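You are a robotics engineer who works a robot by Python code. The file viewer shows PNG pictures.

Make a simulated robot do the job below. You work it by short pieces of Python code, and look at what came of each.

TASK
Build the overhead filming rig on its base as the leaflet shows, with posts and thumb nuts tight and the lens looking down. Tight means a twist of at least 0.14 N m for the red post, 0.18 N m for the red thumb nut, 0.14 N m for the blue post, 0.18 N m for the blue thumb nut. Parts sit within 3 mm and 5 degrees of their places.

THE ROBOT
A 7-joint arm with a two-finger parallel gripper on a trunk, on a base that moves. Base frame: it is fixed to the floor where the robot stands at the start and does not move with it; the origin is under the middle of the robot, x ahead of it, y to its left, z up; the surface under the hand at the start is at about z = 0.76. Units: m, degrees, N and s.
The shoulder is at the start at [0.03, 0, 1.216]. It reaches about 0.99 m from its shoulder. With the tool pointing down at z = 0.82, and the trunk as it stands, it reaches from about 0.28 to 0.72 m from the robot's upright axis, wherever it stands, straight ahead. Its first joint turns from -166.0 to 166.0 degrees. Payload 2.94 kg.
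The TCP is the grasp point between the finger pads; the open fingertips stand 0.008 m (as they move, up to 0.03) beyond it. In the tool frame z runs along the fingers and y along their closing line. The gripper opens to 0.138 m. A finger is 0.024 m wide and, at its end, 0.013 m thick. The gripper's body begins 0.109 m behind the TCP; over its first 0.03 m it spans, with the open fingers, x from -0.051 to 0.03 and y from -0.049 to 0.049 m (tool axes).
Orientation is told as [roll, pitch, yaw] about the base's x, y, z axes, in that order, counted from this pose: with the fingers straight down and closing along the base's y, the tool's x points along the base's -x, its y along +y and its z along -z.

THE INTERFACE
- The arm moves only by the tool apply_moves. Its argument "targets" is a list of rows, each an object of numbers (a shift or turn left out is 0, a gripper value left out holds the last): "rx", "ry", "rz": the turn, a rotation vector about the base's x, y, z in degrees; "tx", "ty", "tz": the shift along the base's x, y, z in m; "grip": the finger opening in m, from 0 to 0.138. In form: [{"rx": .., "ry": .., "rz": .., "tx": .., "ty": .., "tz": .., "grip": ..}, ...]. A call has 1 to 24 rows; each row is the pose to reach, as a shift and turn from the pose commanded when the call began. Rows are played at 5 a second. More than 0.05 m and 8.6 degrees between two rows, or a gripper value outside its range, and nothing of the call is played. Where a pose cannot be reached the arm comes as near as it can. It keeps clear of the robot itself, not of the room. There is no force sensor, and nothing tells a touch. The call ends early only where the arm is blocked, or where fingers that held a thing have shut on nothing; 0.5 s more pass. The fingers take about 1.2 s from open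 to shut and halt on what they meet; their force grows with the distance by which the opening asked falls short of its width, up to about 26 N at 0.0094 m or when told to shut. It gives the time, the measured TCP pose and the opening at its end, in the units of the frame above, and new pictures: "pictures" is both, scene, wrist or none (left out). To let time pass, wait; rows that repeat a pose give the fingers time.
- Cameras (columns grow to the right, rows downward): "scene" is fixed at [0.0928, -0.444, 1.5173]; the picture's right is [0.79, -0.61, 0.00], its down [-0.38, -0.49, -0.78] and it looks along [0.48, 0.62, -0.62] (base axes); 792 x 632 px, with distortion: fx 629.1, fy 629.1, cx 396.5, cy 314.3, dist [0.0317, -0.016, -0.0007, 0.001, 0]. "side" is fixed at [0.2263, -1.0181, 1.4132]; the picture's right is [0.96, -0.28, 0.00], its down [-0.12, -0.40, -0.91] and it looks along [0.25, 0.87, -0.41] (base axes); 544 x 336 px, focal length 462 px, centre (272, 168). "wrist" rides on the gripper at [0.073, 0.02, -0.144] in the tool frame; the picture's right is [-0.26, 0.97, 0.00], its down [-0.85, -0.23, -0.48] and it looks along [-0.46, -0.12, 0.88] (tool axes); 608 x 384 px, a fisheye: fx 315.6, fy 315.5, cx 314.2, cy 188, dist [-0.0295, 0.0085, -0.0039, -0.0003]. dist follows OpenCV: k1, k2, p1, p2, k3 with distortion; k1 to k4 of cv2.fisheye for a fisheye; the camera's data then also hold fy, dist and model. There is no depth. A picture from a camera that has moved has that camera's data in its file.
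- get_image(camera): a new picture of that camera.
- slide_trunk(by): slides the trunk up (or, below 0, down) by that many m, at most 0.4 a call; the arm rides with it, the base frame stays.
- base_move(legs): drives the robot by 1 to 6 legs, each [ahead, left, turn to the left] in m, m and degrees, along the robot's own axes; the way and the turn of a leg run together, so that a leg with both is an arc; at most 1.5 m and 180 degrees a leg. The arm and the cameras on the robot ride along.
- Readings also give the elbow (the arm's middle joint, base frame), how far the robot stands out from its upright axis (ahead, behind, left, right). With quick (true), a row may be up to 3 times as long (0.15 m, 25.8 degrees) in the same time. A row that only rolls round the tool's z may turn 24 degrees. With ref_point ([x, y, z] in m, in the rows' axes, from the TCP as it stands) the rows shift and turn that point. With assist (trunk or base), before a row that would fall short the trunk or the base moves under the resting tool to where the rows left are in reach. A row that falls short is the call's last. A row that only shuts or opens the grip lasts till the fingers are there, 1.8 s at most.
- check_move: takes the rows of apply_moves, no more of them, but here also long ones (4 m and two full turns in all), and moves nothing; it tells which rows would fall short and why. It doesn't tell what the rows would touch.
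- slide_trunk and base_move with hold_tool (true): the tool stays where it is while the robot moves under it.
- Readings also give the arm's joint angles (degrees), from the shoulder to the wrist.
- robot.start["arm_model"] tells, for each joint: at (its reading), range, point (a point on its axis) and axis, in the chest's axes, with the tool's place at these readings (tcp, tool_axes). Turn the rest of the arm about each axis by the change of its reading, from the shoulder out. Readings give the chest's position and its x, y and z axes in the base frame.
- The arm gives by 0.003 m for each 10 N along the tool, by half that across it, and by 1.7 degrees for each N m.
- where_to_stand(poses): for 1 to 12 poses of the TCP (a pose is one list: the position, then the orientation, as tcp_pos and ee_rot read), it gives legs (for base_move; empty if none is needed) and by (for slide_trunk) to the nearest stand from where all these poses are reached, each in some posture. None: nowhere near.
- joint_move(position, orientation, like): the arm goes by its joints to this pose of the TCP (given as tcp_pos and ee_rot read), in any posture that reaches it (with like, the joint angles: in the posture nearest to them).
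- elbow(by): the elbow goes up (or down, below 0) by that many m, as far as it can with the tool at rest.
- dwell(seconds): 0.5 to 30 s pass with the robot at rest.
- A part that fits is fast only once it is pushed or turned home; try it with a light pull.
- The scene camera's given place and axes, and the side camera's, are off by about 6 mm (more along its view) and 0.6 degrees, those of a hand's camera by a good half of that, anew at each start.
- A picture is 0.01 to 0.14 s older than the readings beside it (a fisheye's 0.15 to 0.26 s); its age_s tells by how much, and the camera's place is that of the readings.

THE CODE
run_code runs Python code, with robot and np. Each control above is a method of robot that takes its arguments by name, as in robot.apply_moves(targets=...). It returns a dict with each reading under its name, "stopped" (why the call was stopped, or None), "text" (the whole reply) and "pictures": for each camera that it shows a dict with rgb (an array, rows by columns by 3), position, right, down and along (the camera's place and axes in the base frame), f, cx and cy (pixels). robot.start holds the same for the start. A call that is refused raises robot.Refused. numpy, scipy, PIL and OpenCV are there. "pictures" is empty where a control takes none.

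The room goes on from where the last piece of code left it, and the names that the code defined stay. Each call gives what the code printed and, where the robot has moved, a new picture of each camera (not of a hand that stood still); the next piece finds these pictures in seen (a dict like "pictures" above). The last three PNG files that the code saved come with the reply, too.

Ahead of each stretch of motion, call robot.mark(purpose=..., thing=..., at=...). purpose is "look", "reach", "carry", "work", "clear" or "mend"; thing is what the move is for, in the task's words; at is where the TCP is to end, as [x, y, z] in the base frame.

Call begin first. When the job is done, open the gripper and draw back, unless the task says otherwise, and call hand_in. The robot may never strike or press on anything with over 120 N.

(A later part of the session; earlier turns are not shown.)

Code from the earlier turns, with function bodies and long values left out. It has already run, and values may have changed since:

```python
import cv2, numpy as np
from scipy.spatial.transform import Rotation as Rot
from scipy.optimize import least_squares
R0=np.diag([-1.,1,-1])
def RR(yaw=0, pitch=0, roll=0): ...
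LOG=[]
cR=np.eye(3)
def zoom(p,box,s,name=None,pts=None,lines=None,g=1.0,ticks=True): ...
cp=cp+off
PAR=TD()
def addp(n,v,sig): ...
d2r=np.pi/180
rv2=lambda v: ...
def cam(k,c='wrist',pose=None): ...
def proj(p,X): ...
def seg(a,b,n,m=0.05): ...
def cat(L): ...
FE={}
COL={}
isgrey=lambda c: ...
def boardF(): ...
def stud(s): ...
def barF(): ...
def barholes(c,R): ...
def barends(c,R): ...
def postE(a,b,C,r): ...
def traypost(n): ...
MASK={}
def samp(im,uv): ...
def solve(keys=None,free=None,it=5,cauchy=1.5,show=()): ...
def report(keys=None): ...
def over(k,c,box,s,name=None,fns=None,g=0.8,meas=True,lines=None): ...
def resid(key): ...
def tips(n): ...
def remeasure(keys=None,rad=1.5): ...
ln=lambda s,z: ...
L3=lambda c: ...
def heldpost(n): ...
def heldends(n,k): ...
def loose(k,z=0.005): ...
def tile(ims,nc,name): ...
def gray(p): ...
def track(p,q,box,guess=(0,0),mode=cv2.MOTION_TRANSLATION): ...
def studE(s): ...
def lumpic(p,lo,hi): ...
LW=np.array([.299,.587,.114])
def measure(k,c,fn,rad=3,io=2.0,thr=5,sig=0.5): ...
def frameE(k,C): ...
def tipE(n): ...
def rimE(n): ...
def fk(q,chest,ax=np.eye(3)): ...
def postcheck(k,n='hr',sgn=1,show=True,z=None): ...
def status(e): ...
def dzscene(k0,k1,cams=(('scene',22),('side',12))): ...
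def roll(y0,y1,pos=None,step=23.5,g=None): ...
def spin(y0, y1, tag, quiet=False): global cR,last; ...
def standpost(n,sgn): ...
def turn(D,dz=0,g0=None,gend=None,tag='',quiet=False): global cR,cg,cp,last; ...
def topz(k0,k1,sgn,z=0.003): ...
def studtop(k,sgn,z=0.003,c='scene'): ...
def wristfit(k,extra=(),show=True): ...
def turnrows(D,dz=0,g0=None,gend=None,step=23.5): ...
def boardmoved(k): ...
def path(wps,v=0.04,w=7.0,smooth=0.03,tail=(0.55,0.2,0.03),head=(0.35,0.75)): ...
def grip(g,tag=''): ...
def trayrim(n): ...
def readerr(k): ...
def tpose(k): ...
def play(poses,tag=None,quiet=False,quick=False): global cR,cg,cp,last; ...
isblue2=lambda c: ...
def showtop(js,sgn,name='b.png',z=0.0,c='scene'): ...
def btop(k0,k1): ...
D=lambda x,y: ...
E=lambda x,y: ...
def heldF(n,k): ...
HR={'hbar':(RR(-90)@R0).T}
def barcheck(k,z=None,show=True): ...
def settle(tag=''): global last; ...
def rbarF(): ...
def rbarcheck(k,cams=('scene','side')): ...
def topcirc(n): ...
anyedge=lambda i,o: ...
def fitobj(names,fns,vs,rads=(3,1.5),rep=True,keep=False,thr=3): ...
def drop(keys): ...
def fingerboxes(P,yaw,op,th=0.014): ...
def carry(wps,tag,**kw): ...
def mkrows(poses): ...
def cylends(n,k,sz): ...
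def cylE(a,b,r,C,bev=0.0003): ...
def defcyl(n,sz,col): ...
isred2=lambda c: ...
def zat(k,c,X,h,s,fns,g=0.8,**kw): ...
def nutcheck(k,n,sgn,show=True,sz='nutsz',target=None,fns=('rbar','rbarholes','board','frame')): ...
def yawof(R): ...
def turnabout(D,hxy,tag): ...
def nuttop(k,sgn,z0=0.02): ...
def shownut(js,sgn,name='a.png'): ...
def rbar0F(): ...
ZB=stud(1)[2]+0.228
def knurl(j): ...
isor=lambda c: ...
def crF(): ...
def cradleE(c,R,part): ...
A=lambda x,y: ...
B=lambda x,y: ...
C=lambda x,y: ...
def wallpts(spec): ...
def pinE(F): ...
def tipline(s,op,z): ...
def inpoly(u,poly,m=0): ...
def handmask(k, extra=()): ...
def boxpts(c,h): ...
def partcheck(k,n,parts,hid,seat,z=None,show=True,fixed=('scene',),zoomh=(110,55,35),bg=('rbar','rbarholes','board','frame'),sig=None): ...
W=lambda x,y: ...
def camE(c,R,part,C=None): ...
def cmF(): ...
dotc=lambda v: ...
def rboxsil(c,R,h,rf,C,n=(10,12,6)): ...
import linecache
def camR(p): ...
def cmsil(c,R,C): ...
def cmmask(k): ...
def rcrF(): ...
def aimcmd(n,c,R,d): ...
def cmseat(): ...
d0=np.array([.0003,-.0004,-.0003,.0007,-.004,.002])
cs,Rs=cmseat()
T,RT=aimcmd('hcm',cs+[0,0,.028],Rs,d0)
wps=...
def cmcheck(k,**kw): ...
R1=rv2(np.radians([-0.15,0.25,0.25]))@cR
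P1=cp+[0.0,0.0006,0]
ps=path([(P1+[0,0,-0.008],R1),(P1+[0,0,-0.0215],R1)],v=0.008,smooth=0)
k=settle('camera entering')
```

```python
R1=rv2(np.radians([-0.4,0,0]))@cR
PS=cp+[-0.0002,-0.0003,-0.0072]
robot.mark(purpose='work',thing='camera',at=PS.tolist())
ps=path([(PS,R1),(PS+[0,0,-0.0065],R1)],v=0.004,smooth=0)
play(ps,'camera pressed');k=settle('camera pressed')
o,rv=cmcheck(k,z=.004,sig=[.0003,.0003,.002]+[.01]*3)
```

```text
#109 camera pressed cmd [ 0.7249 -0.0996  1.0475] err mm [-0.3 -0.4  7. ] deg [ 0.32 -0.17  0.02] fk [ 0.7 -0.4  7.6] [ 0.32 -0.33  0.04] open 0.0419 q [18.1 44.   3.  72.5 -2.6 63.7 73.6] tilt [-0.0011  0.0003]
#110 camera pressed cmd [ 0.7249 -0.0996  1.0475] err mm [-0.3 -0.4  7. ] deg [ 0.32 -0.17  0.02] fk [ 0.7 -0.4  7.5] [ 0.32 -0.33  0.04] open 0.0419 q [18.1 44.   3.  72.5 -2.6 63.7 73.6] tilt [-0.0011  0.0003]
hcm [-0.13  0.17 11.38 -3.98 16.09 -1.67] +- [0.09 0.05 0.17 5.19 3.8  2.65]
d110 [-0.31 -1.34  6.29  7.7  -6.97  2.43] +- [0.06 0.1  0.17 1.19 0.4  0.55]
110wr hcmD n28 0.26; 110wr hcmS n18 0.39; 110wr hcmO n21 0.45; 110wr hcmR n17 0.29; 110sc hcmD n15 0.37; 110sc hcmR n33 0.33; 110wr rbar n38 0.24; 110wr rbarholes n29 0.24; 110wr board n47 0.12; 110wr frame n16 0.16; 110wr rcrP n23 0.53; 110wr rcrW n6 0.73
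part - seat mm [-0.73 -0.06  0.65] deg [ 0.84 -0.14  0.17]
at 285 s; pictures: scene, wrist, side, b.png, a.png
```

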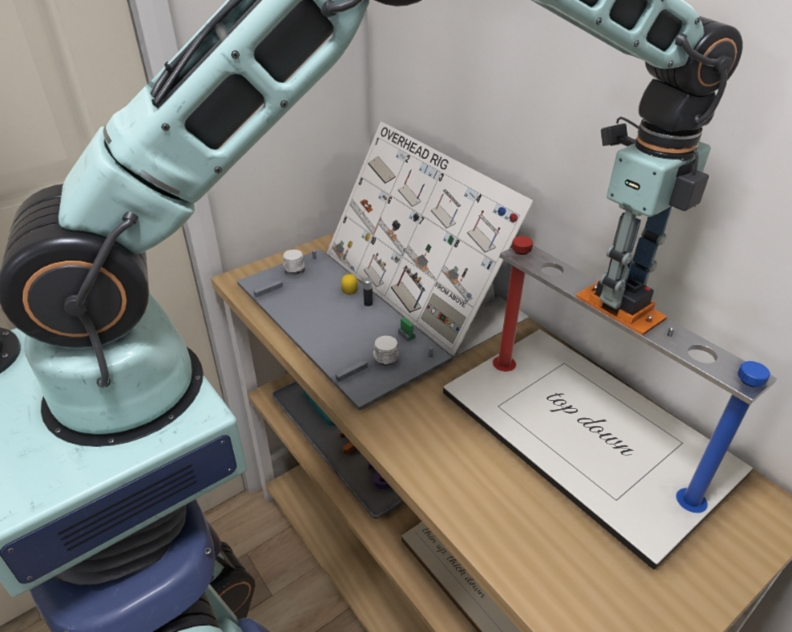

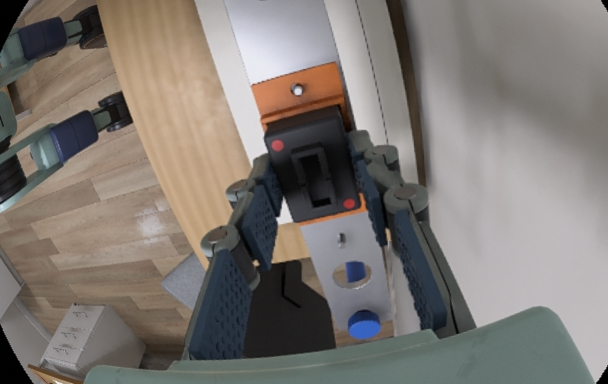

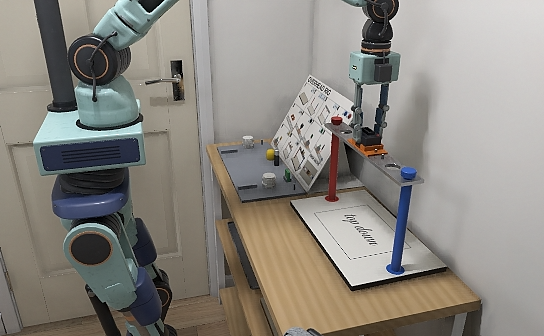

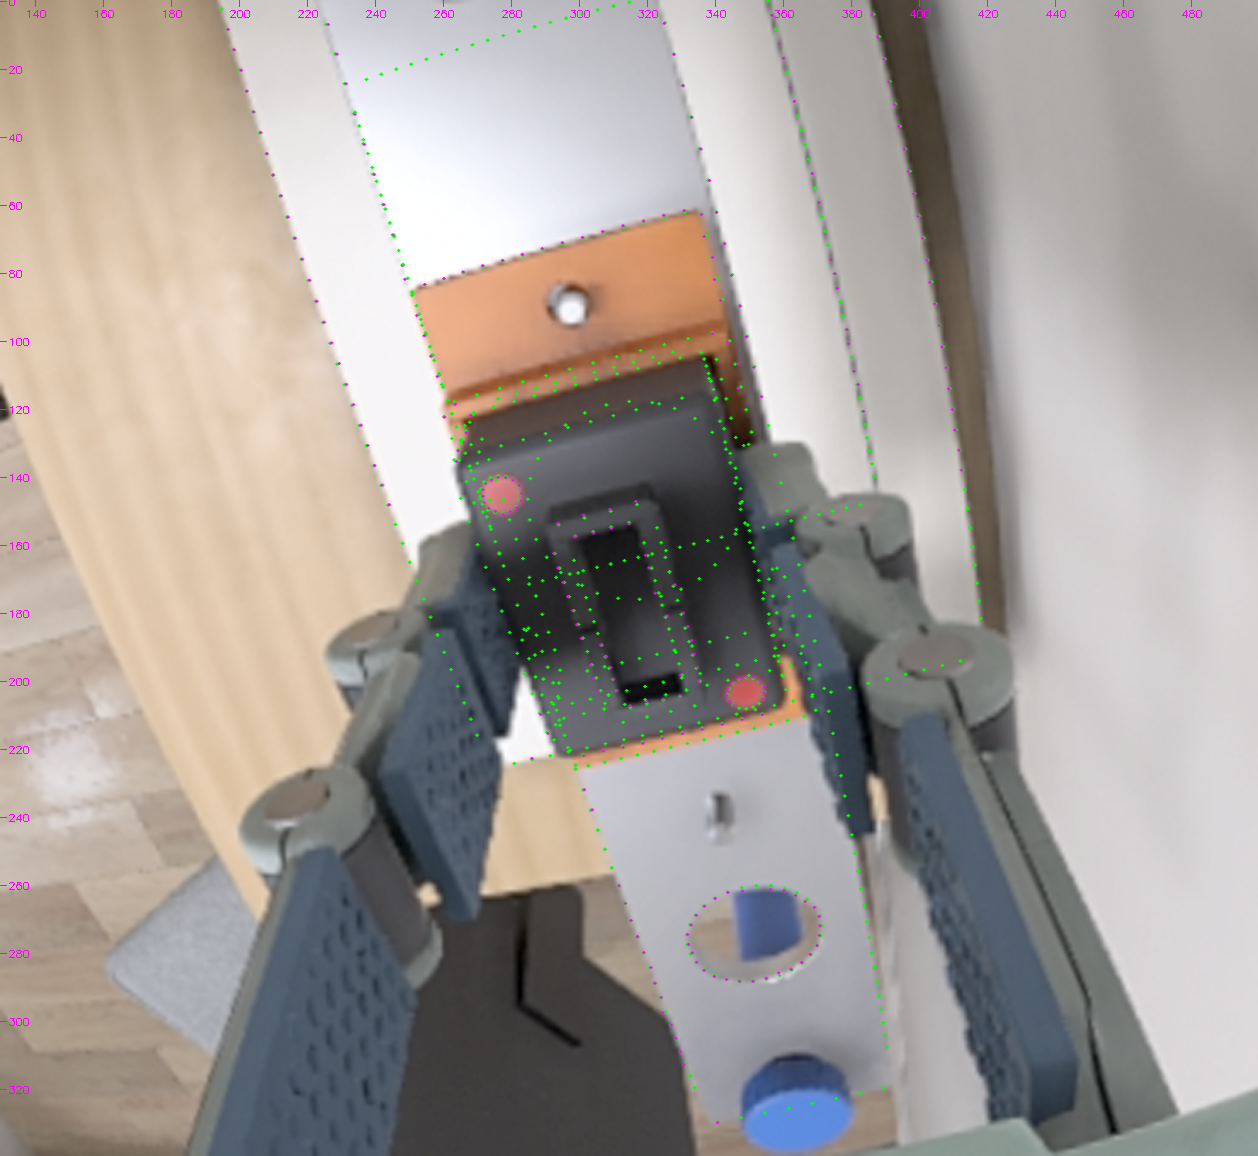

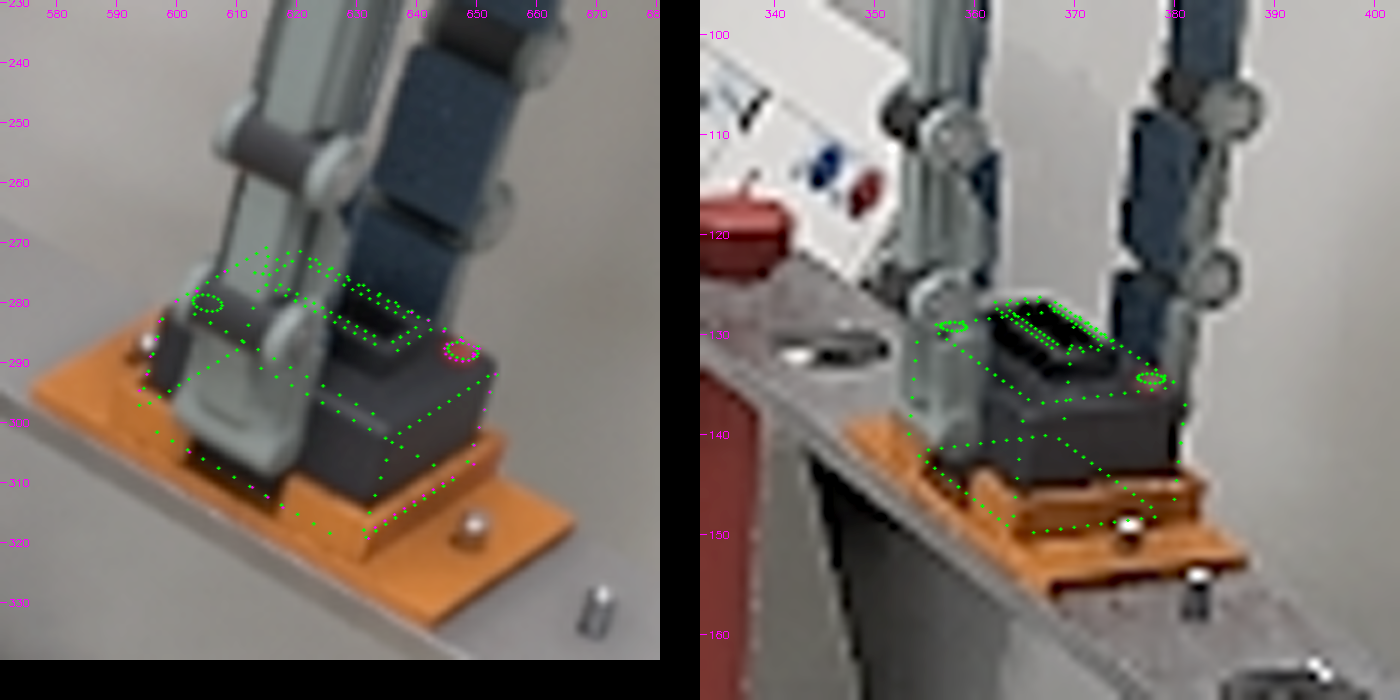

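```python
ps=path([(np.r_[cp[:2],1.0563],cR)],v=0.004,smooth=0)
play(ps,'camera pulled');k=settle('camera pulled')
addp('hcm',[-.0006,.00008,.0124,-.005,.004,-.002],[.0002]*3+[.004]*3)
o,rv=cmcheck(k,z=.003,show=False)
for j in(99,100,101): status(LOG[j])
```

```text
#111 camera pulled cmd [ 0.7249 -0.0996  1.0563] err mm [-0.  -1.1  0.7] deg [ 0.02 -0.18  0.02] fk [0.2 0.1 1.3] [ 0.01 -0.17  0.08] open 0.0419 q [17.8 43.7  2.8 72.4 -2.8 64.1 73.8] tilt [0.0001 0.    ]
#112 camera pulled cmd [ 0.7249 -0.0996  1.0563] err mm [-0.  -1.1  0.8] deg [ 0.02 -0.18  0.02] fk [-0.1 -0.9  1.3] [ 0.01 -0.17 -0.02] open 0.0419 q [17.9 43.7  2.8 72.4 -2.8 64.1 73.8] tilt [0.0001 0.    ]
hcm [-0.55  0.06 12.18 -4.72  2.74 -3.68] +- [0.06 0.05 0.12 3.32 2.41 2.11]
d112 [-0.04 -1.22  0.45  2.72 -3.19  1.91] +- [0.06 0.08 0.15 1.12 0.41 0.55]
112wr hcmD n29 0.24; 112wr hcmS n18 0.47; 112wr hcmO n21 0.41; 112wr hcmR n26 0.14; 112sc hcmD n15 0.44; 112sc hcmR n32 0.30; 112wr rbar n38 0.20; 112wr rbarholes n30 0.24; 112wr board n46 0.08; 112wr frame n11 0.18; 112wr rcrP n22 0.61; 112wr rcrW n16 0.21
part - seat mm [-0.6  -0.41  2.84] deg [-0.21  0.01  0.26]
#99 cradle pressed cmd [ 0.7254 -0.1019  1.0284] err mm [-0.3  0.4  7. ] deg [ 0.01 -0.2   0.1 ] fk [ 1.4 -0.7  8.2] [ 0.   -0.2   0.08] open 0.0522 q [ 37.8  50.6  37.3  73.2 -30.8  66.   90. ] tilt [-0.0014  0.0003]
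#100 cradle pulled cmd [ 0.7254 -0.1019  1.0368] err mm [ 0.2 -0.2  0.3] deg [ 0.01 -0.2   0.1 ] fk [-0.5 -0.4  0.2] [-0.01 -0.14  0.06] open 0.0522 q [ 37.9  50.2  37.2  73.7 -30.6  65.8  90. ] tilt [0.0001 0.    ]
#101 cradle released cmd [ 0.7254 -0.1019  1.0368] err mm [ 0.1 -0.2  0.5] deg [ 0.01 -0.2   0.1 ] fk [-0.5 -0.4  0.4] [-0.01 -0.15  0.06] open 0.062 q [ 37.9  50.2  37.2  73.7 -30.6  65.8  90. ] tilt [0. 0.]
at 287 s; pictures: scene, wrist, side
```

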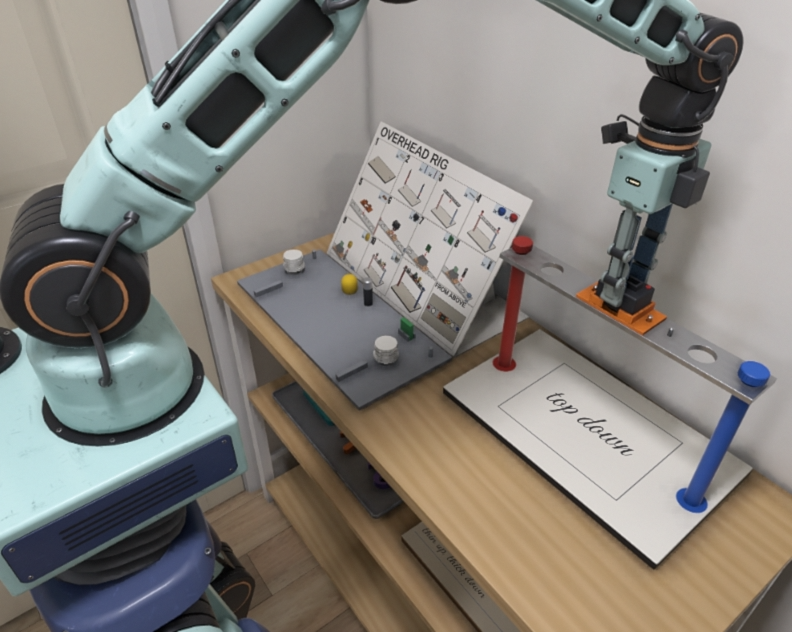

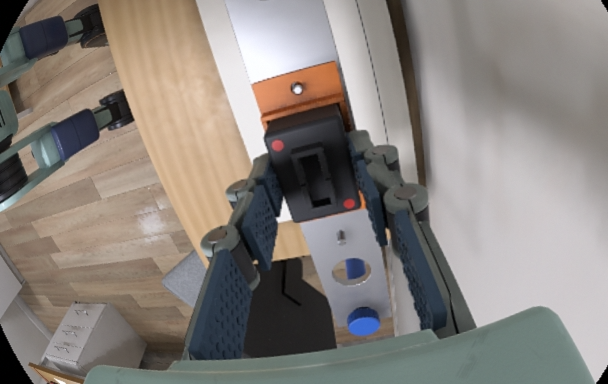

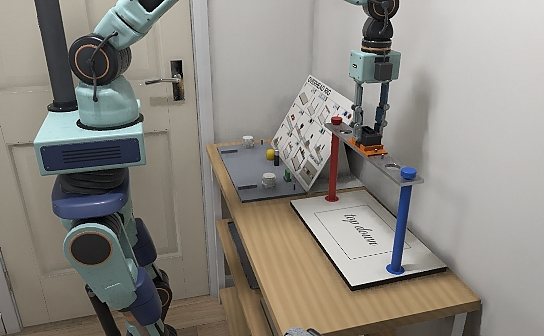

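```python
def shift(k1,k2,c,box):
    x0,y0,x1,y1=box;a=(LOG[k1][c]['rgb'].astype(np.float32))[y0:y1,x0:x1];B=LOG[k2][c]['rgb'].astype(float)
    yy,xx=np.mgrid[y0:y1,x0:x1];uv=np.stack([xx,yy],-1).astype(float)
    f=lambda p:(samp(B,uv+p[:2])*(1+p[2])-a).ravel()
    return least_squares(f,[0.01,0.01,0],loss='soft_l1',f_scale=4,diff_step=None).x[:2].round(2)
for j in(97,98,99,100,101,106,108,110,112):
    if 'scene' in LOG[j]: print(j,LOG[j]['tag'],'cradle end',shift(103,j,'scene',(636,321,670,337)),'other end',shift(103,j,'scene',(572,287,590,304)),'bar hole',shift(103,j,'scene',(682,342,722,368)))
print(shift(110,112,'scene',(636,282,656,298)),shift(110,108,'scene',(636,282,656,298)))
p=cam(103,'scene');print(proj(p,rcrF()[0]+[0,0,.001])-proj(p,rcrF()[0]))
print([(j,LOG[j]['tag']) for j in range(0,40)])
```

```text
97 cradle on pins cradle end [ 0.84 -3.73] other end [-3.15 -2.23] bar hole [0.07 0.06]
98 cradle pressed cradle end [0.1  0.04] other end [ 0.16 -0.25] bar hole [0.05 0.11]
99 cradle pressed cradle end [0.1  0.04] other end [ 0.15 -0.25] bar hole [0.06 0.11]
100 cradle pulled cradle end [0. 0.] other end [ 0.04 -0.32] bar hole [0.05 0.11]
101 cradle released cradle end [0.08 0.02] other end [ 0.04 -0.3 ] bar hole [0.06 0.07]
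106 camera hover cradle end [0.06 0.04] other end [-0.05  0.14] bar hole [0.04 0.04]
108 camera entering cradle end [-0.19 -0.19] other end [-0.28 -0.01] bar hole [0.04 0.05]
110 camera pressed cradle end [-0.25 -0.14] other end [-0.25 -0.05] bar hole [0.06 0.02]
112 camera pulled cradle end [-0.27 -0.11] other end [-0.33  0.01] bar hole [0.04 0.07]
[ 0.77 -1.84] [ 1.59 -4.47]
[[ 0.1713 -0.599 ]]
[(0, 'start'), (1, 'stand'), (2, 'leaflet'), (3, 'above red post'), (4, 'at red post'), (5, 'red post gripped'), (6, 'red post over stud'), (7, 'red post on stud'), (8, 'hover'), (9, 'on stud'), (10, 'on thread'), (11, 'start turn'), (12, 'stroke 1'), (13, 'rewind'), (14, 'stroke 2'), (15, 'rewind'), (16, 'stroke 3'), (17, 'rewind'), (18, 'stroke 4'), (19, 'rewind'), (20, 'stroke 5'), (21, 'firm'), (22, 'red post released'), (23, 'at blue post'), (24, 'blue post gripped'), (25, 'blue post over stud'), (26, 'blue on stud'), (27, 'blue on thread'), (28, 'b stroke 1'), (29, 'rewind'), (30, 'b stroke 2'), (31, 'rewind'), (32, 'b stroke 3'), (33, 'rewind'), (34, 'b stroke 4'), (35, 'rewind'), (36, 'b stroke 5'), (37, 'firm'), (38, 'blue post released'), (39, 'rewind')]
at 287 s; pictures: none, as the robot has not moved
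```

```python
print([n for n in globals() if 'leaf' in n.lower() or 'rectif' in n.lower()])
zoom(cam(2),(0,0,608,384),2.4,'a.png',ticks=False)
zoom(cam(110,'scene'),(320,115,540,360),5,'b.png',ticks=False)
for j in range(40,70): print(j,LOG[j]['tag'],LOG[j]['cmd'][0].round(4),((LOG[j]['tcp']-LOG[j]['cmd'][0])*1e3).round(1),LOG[j]['chestax'][2,:2])
```

```text
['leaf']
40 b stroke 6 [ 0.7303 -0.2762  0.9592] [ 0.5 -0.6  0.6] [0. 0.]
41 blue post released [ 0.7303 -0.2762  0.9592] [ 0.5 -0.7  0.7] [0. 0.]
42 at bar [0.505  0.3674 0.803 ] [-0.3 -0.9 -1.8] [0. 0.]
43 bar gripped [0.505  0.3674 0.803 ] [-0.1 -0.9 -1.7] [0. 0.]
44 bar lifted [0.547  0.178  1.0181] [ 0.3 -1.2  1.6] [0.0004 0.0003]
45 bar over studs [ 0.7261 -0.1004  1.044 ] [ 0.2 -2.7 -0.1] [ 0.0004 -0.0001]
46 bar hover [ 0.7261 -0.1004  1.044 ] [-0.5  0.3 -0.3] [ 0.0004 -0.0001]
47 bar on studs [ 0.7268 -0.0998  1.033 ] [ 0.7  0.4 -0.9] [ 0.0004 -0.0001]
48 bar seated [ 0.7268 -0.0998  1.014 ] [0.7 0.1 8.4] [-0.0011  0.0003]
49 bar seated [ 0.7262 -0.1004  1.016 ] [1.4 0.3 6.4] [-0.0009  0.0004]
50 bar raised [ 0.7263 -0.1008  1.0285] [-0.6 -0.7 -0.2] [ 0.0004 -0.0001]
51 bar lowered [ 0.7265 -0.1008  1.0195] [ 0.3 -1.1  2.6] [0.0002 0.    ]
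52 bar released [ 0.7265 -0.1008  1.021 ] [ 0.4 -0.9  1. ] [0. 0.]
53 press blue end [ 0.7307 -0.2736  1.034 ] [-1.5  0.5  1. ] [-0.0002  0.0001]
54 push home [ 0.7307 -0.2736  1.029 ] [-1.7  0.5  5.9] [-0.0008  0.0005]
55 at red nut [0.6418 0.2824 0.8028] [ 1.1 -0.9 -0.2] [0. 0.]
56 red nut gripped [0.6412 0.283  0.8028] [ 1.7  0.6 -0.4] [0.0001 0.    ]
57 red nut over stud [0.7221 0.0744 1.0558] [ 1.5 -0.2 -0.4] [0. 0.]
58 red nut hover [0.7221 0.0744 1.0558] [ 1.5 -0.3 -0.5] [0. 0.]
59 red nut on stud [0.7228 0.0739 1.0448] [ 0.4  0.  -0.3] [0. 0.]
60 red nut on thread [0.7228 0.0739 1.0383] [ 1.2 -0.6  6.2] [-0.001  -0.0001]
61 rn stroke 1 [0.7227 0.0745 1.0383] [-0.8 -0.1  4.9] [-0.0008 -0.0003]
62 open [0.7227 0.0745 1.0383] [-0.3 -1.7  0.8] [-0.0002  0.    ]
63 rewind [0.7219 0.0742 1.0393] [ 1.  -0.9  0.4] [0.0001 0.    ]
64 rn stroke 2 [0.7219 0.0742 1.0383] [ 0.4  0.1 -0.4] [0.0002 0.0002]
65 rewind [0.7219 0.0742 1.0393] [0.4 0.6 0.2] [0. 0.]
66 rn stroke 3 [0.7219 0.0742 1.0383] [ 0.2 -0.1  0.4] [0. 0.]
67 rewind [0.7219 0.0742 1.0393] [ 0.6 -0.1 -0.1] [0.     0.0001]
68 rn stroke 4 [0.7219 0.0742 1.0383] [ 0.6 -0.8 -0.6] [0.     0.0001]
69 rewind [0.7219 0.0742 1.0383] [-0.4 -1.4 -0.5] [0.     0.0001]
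at 287 s; pictures: a.png, b.png
```

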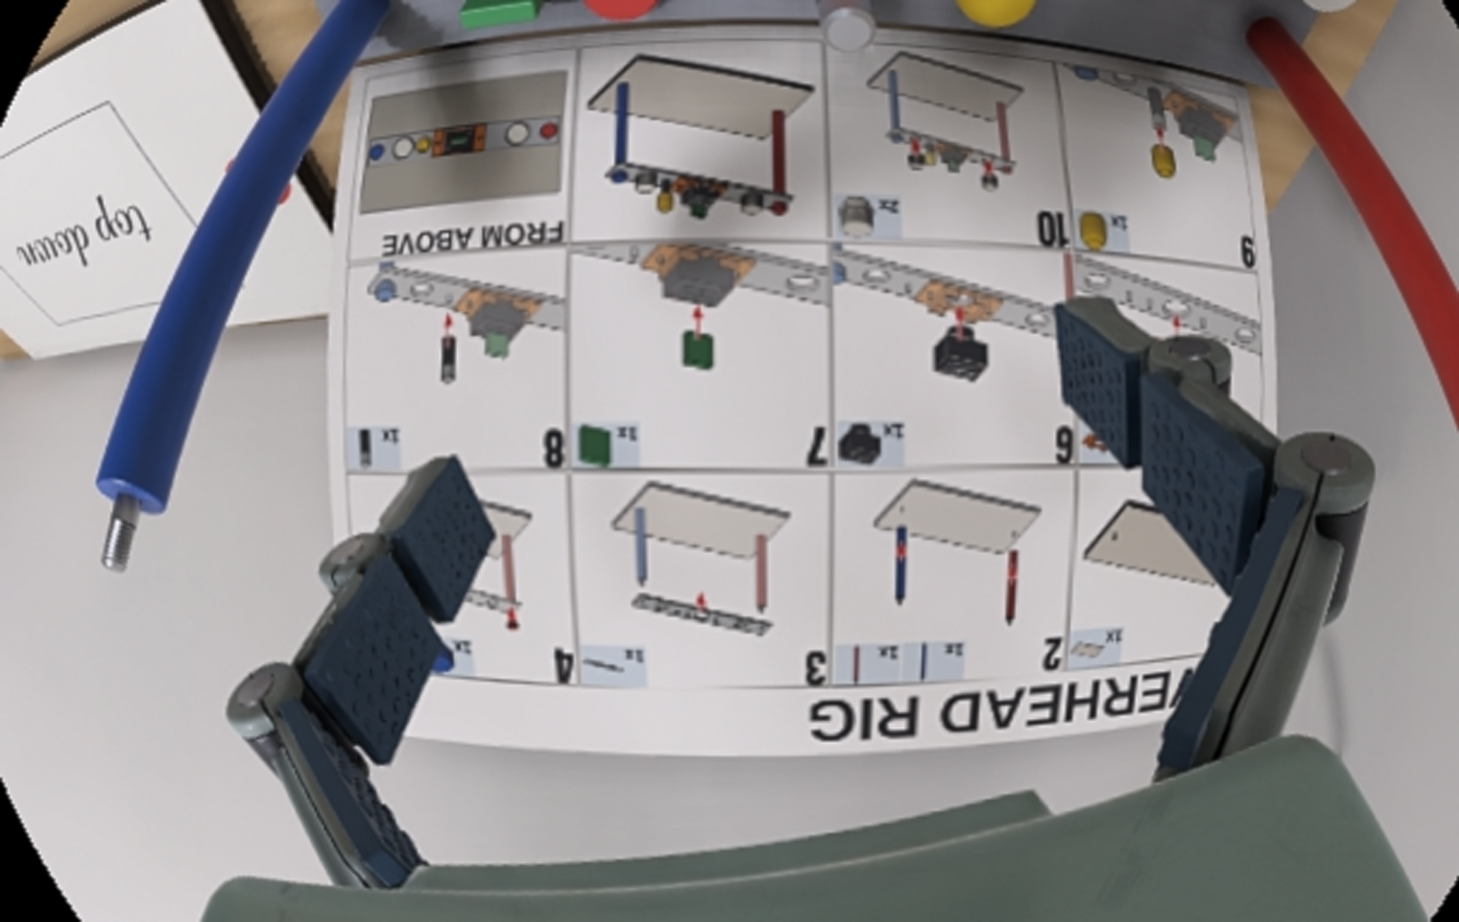

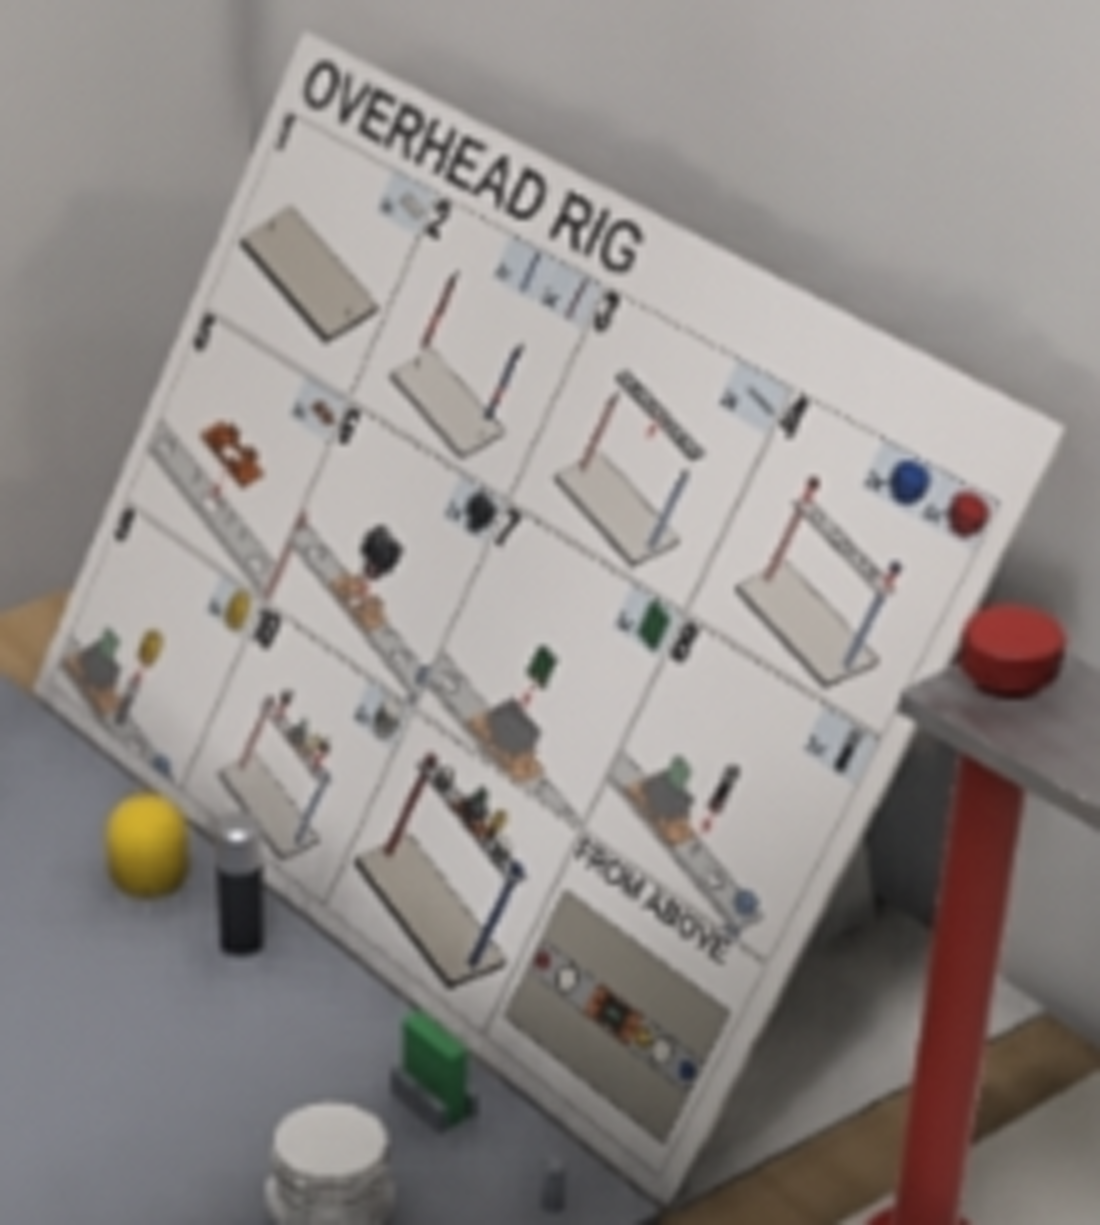

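```python
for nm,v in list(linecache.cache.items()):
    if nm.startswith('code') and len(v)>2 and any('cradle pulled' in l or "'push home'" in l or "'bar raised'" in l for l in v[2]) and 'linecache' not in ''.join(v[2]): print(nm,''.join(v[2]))
for j in(97,98,99,100,101):
    addp('d%d'%j,readerr(j),[.001,.001,.003]+[.2*d2r]*3);m=handmask(j,[boxpts([0,0,.025],[.054,.027,.01])])
    bg=('rbar','rbarholes','board','frame')
    for f in bg: MASK[(j,'wrist',f)]=m
    keys=fitobj(['d%d'%j],bg,[(j,'wrist')],rads=(3,2,1.2),rep=False);drop(keys);print(j,tpose(j)[0],LOG[j]['wrist'].get('age_s'),LOG[j]['scene'].get('age_s'),LOG[j].get('t'),LOG[j]['chestax'][2,:2],'cradle px',shift(101,j,'wrist',(240,55,345,90)))
print(LOG[100].keys())
```

```text
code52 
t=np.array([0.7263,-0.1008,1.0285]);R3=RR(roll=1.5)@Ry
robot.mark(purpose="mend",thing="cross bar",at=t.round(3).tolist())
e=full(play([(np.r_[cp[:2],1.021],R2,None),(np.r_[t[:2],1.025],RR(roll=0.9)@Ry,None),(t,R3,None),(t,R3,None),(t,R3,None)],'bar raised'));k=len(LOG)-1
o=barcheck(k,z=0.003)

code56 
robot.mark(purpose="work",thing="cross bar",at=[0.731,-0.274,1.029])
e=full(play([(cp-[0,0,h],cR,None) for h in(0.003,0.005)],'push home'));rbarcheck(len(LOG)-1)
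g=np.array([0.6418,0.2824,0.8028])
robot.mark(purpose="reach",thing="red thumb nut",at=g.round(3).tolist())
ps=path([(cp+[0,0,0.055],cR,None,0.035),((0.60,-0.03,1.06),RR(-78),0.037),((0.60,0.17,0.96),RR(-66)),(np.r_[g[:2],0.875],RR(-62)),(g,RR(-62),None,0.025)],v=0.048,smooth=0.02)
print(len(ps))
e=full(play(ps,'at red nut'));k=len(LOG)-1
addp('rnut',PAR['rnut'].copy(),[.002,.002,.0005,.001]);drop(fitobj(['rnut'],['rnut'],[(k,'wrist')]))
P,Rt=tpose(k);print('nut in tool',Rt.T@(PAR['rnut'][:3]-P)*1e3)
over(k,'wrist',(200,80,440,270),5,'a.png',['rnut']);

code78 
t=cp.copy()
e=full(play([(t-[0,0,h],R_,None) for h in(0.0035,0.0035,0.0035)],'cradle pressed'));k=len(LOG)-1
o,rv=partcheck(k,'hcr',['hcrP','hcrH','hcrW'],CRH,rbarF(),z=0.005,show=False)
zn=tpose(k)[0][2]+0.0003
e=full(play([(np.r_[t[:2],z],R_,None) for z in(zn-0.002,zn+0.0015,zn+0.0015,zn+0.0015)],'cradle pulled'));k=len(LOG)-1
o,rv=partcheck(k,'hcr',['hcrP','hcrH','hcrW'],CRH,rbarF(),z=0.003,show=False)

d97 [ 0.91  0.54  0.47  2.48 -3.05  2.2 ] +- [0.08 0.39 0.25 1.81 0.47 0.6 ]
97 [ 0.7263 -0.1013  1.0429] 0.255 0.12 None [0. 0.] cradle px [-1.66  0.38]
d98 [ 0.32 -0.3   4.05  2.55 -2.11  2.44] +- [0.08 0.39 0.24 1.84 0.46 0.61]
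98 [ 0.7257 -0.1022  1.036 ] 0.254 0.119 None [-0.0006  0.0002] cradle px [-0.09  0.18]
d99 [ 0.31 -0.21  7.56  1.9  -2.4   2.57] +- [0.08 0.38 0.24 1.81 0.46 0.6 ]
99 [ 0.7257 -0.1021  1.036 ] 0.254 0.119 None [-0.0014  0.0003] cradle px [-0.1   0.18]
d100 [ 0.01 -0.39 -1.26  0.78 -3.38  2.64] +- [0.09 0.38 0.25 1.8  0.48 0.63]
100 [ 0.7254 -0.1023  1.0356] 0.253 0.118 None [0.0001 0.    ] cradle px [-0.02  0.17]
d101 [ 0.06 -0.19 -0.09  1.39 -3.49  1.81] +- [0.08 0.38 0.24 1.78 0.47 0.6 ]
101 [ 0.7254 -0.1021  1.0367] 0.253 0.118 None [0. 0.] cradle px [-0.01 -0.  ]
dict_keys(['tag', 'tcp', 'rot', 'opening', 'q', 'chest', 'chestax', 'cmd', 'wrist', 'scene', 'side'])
at 287 s; pictures: none, as the robot has not moved
```

```python
t=np.array([0.7253,-0.0994,1.0528])
robot.mark(purpose='carry',thing='camera',at=t.tolist())
play([((cp+t)/2,cR,None),(t,cR,None)],'camera down');k=settle('camera down')
print(shift(110,k,'scene',(636,282,656,298)))
```

```text
#113 camera down cmd [ 0.7253 -0.0994  1.0528] err mm [ 0.5 -0.5  0.8] deg [ 0.22 -0.27  0.02] fk [-0.8 -0.5  1.8] [ 0.14 -0.12 -0.05] open 0.0419 q [17.9 43.9  2.8 72.6 -2.7 63.8 73.8] tilt [-0.0002  0.    ]
#114 camera down cmd [ 0.7253 -0.0994  1.0528] err mm [ 0.4 -0.6  0.8] deg [ 0.32 -0.27  0.02] fk [-0.   0.3  1.8] [ 0.18 -0.24  0.12] open 0.0419 q [17.9 43.9  2.9 72.6 -2.7 63.7 73.7] tilt [-0.0002  0.    ]
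[ 0.34 -0.16]
at 288 s; pictures: scene, wrist, side
```

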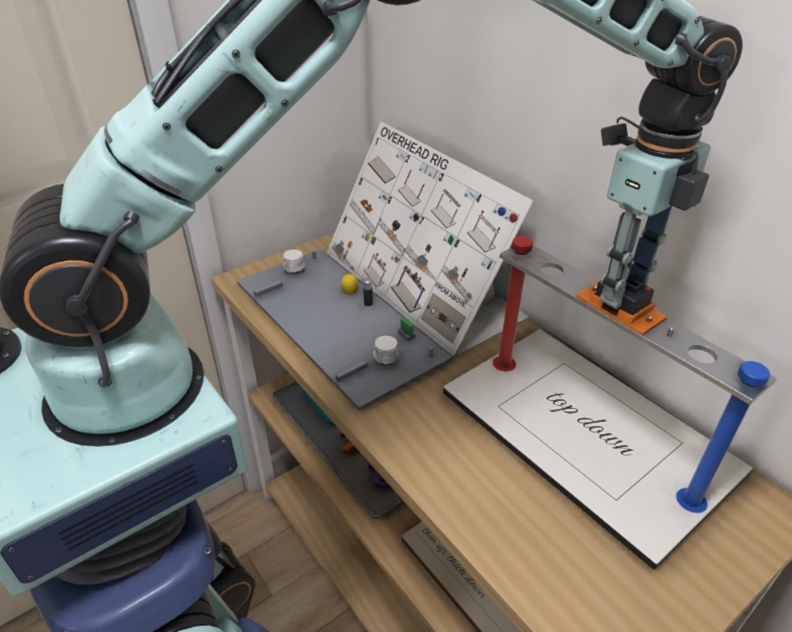

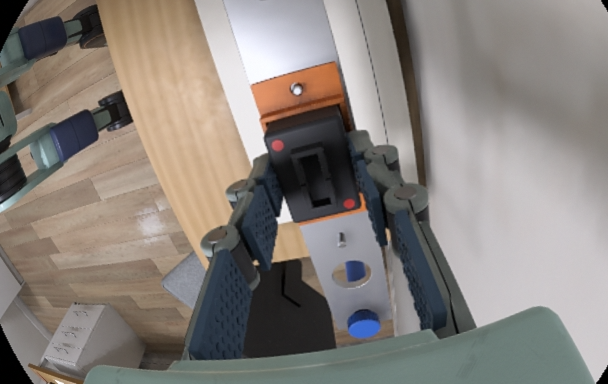

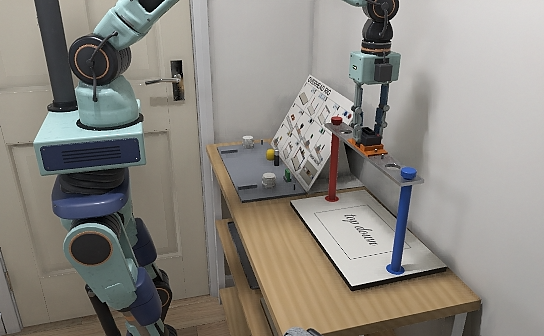

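```python
robot.mark(purpose='clear',thing='camera',at=(cp+[0,0,.05]).tolist())
e=grip(0.054,'camera released');k=len(LOG)-1;print(shift(110,k,'scene',(636,282,656,298)))
B0=np.array([0.6393,0.2402,0.8016])
addp('bt',[*B0,0],[.002,.002,.002,.1]);addp('btsz',[.0045,.0148,.0326,.0008],[.001,.001,.002,.0003])
def btF(): h=PAR['bt'];return h[:3],RR(h[3]/d2r)
def btsil(c,R,C):
    hx,hy,H,rf=PAR['btsz'];return rboxsil(c-R[:,2]*H/2,R,(hx,hy,H/2),rf,C,(5,12,12))
FE['btR']=lambda k,C:btsil(*btF(),C)[0]
ims=[]
for j in range(len(LOG)):
    if 'wrist' in LOG[j]:
        p=cam(j);u=proj(p,B0)[0];d=np.linalg.norm(p['position']-B0)
        if 20<u[0]<590 and 20<u[1]<340 and d<.25: print(j,LOG[j]['tag'],u.round(),round(d,3))
tile([zat(j,'wrist',B0-[0,0,.015],50,4.5,['btR']) for j in(42,55,93)]+[zat(k,'scene',B0-[0,0,.015],22,10,['btR']),zat(k,'side',B0-[0,0,.015],15,15,['btR']),zat(23,'wrist',B0-[0,0,.015],40,5.5,['btR'])],3,'a.png')
```

```text
#115 camera released cmd [ 0.7253 -0.0994  1.0528] err mm [0.6 0.3 1.6] deg [-0.19  0.12  0.02] fk [-0.4 -0.7  0.7] [-0.23  0.09 -0.07] open 0.0541 q [17.6 44.1  2.6 72.4 -3.  63.9 74.1] tilt [-0.0001  0.    ]
[ 0.45 -0.  ]
55 at red nut [293. 246.] 0.181
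56 red nut gripped [295. 247.] 0.183
92 at cradle [421. 290.] 0.219
93 at cradle [421. 290.] 0.219
94 cradle gripped [421. 290.] 0.218
at 288 s; pictures: scene, wrist, side, a.png
```

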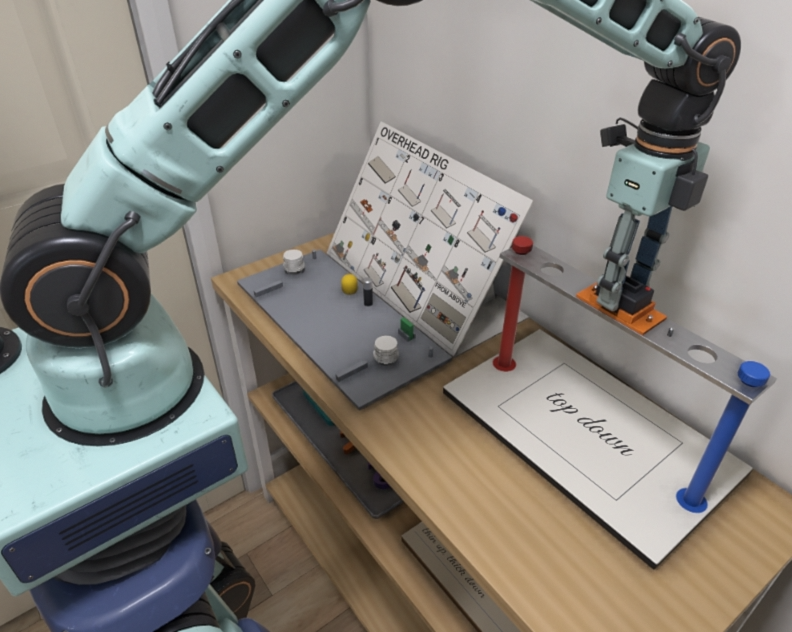

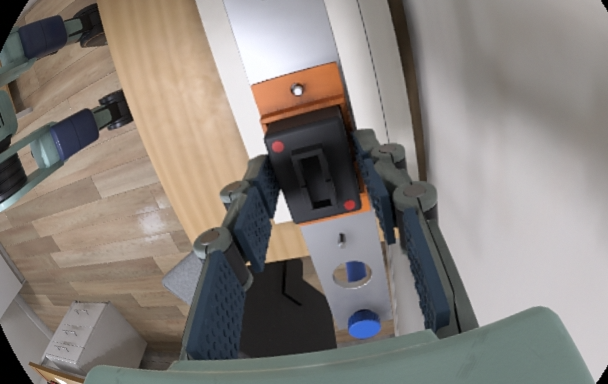

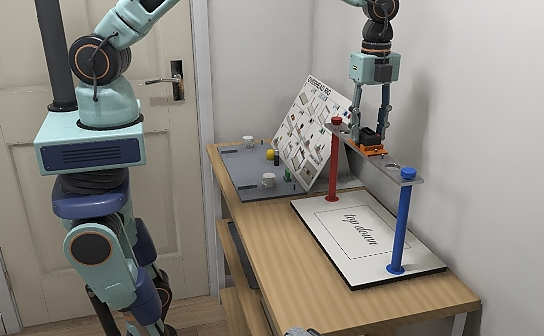

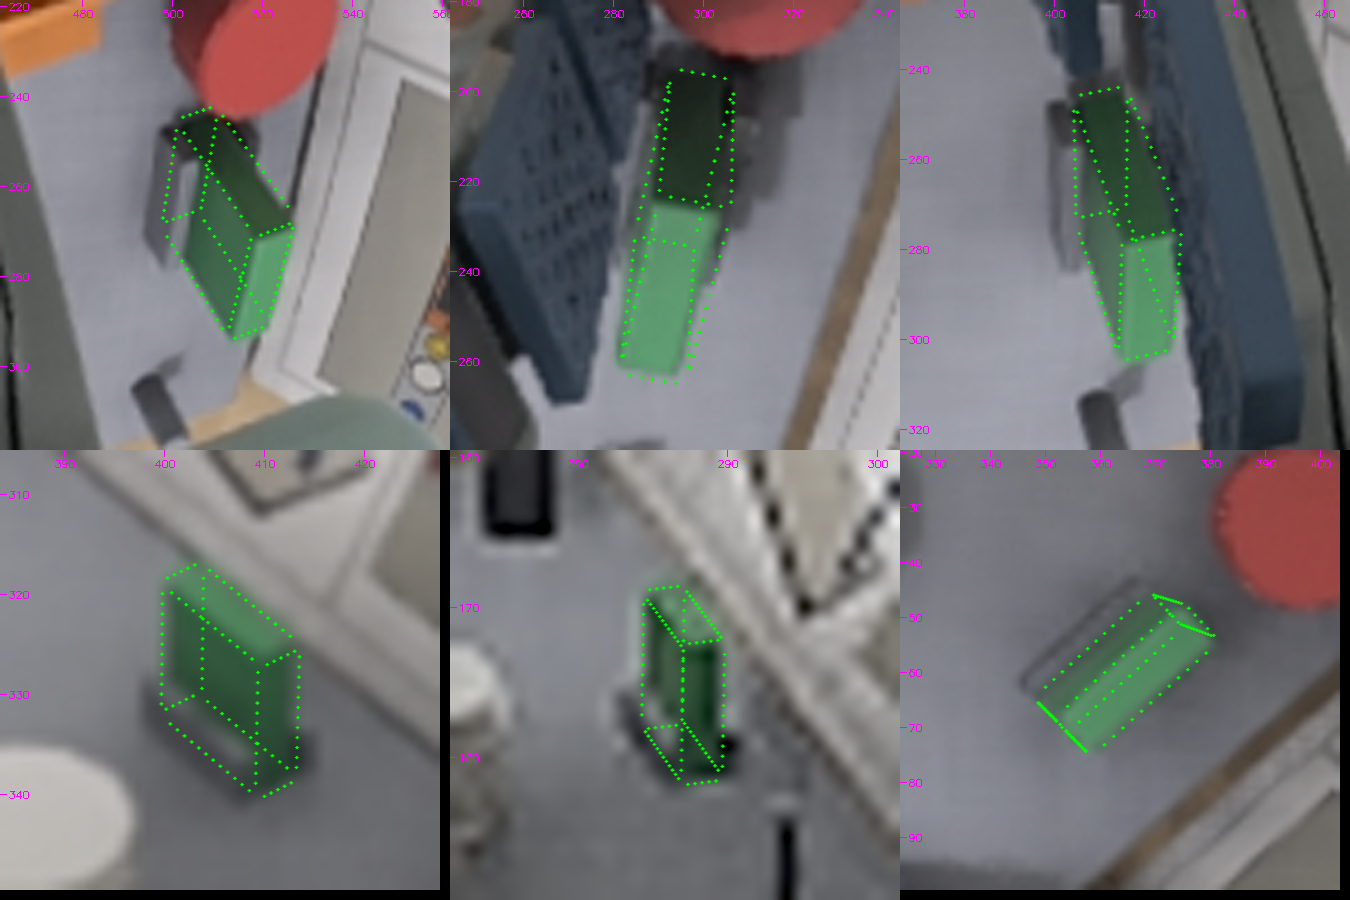

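```python
isgreen=lambda v:(v[...,1]>v[...,0]*1.18+2)&(v[...,1]>v[...,2]*1.1+1)
def boxE(c,R,h,C,n=(5,12,12)):
    L=[];vis=[]
    for ax in range(3):
        u,v=[a for a in range(3) if a!=ax]
        for su in(1,-1):
            for sv in(1,-1):
                m=c+R[:,u]*su*h[u]+R[:,v]*sv*h[v];d=R[:,ax]*(su*sv);w=(C-m)/np.linalg.norm(C-m);a,b=w@R[:,u]*su,w@R[:,v]*sv
                L.append(seg(m-d*h[ax],m+d*h[ax],n[ax],.12));vis+=[max(a,b)>0.08 and min(abs(a),abs(b))>0.04]*n[ax]
    return cat(L),np.array(vis)
def btsil(c,R,C):
    hx,hy,H,rf=PAR['btsz'];return boxE(c-R[:,2]*H/2,R,(hx,hy,H/2),C)
COL['btR']=lambda i,o:(isgreen(i)|isgreen(o))&(np.abs(i@LW-o@LW)>6)
vs=[(42,'wrist'),(55,'wrist'),(56,'wrist'),(93,'wrist'),(115,'scene'),(103,'wrist')]
for k_,c_ in vs:
    ok=btsil(*btF(),cam(k_,c_)['position'])[1]&(FE['btR'](k_,cam(k_,c_)['position'])[0][:,2]>0.780)
    m=handmask(k_) if c_=='wrist' else (lambda u,i:True)
    MASK[(k_,c_,'btR')]=(lambda ok,m:lambda u,i:ok&m(u,i))(ok,m)
keys=fitobj(['bt','btsz','d42','d55','d56','d93'],['btR'],vs,rads=(2.,1.5,1.2))
tile([zat(j,'wrist',B0-[0,0,.015],50,4.5,['btR']) for j in(42,56,93)]+[zat(115,'scene',B0-[0,0,.015],22,10,['btR'])],4,'a.png');drop(keys);print(PAR['bt'][3]/d2r)
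# camera on the rig
addp('rcm',[0,0,0,0,0,0],[.001,.001,.0004,.003,.003,.02]);CM0=cmseat()
def rcmF(): h=PAR['rcm'];return CM0[0]+h[:3],CM0[1]@rv2(h[3:])
for q in 'SOD': FE['rcm'+q]=(lambda q:lambda k,C:camE(*rcmF(),q))(q);COL['rcm'+q]=COL['cm'+q]
FE['rcmR']=lambda k,C:cmsil(*rcmF(),C)[0];COL['rcmR']=COL['cmR']
def rcmmask(k,m=None):
    for c_ in('wrist','scene','side'):
        C=cam(k,c_)['position'];(X,_),ok=cmsil(*rcmF(),C);ok=ok&(X[:,2]>ZB+.02)
        mm=m if (c_=='wrist' and m is not None) else (lambda u,i:True)
        MASK[(k,c_,'rcmR')]=(lambda ok,m:lambda u,i:ok&m(u,i))(ok,mm)
k=115;m=handmask(k,[boxpts([0,0,.028],[.029,.0215,.0165])]);BG=('rbar','rbarholes','board','frame')
for f in BG: MASK[(k,'wrist',f)]=m
rcmmask(k,handmask(k));addp('d115',readerr(k),[.0007]*3+[.15*d2r]*3)
keys=fitobj(['rcm','d115'],BG+('rcmD','rcmS','rcmO','rcmR'),[(k,'wrist')],rads=(3,2,1.2));over(k,'wrist',(200,50,430,300),4,'b.png',g=.6);drop(keys)
```

```text
bt [639.68 240.38 802.14  25.03] +- [0.21 0.27 0.28 7.91]
btsz [ 4.65 13.79 32.6   0.8 ] +- [0.09 0.1  2.   0.3 ]
d42 [ 0.1   0.03 -1.09  1.35 -3.28  3.12] +- [0.35 0.43 0.38 1.52 1.51 1.43]
d55 [ 0.88 -0.95 -0.15 -0.39 -1.15 -0.52] +- [0.23 0.38 0.42 1.56 1.56 1.56]
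d56 [ 0.79  0.24 -0.16 -0.36 -2.   -1.47] +- [0.23 0.38 0.42 1.56 1.57 1.56]
42wr btR n15 0.12; 55wr btR n18 0.14; 56wr btR n23 0.21; 115sc btR n46 0.31
1.4342174282495344
rcm [-0.64 -0.01 -0.06 -0.52 -1.72  5.2 ] +- [0.08 0.32 0.27 2.61 2.68 2.56]
d115 [-0.49 -0.48  0.48 -1.56 -0.76  1.93] +- [0.06 0.31 0.2  1.36 0.42 0.52]
115wr rbar n54 0.24; 115wr rbarholes n30 0.27; 115wr board n45 0.09; 115wr frame n14 0.13; 115wr rcmD n29 0.15; 115wr rcmS n27 0.32; 115wr rcmO n15 0.51; 115wr rcmR n22 0.16
at 288 s; pictures: a.png, b.png
```

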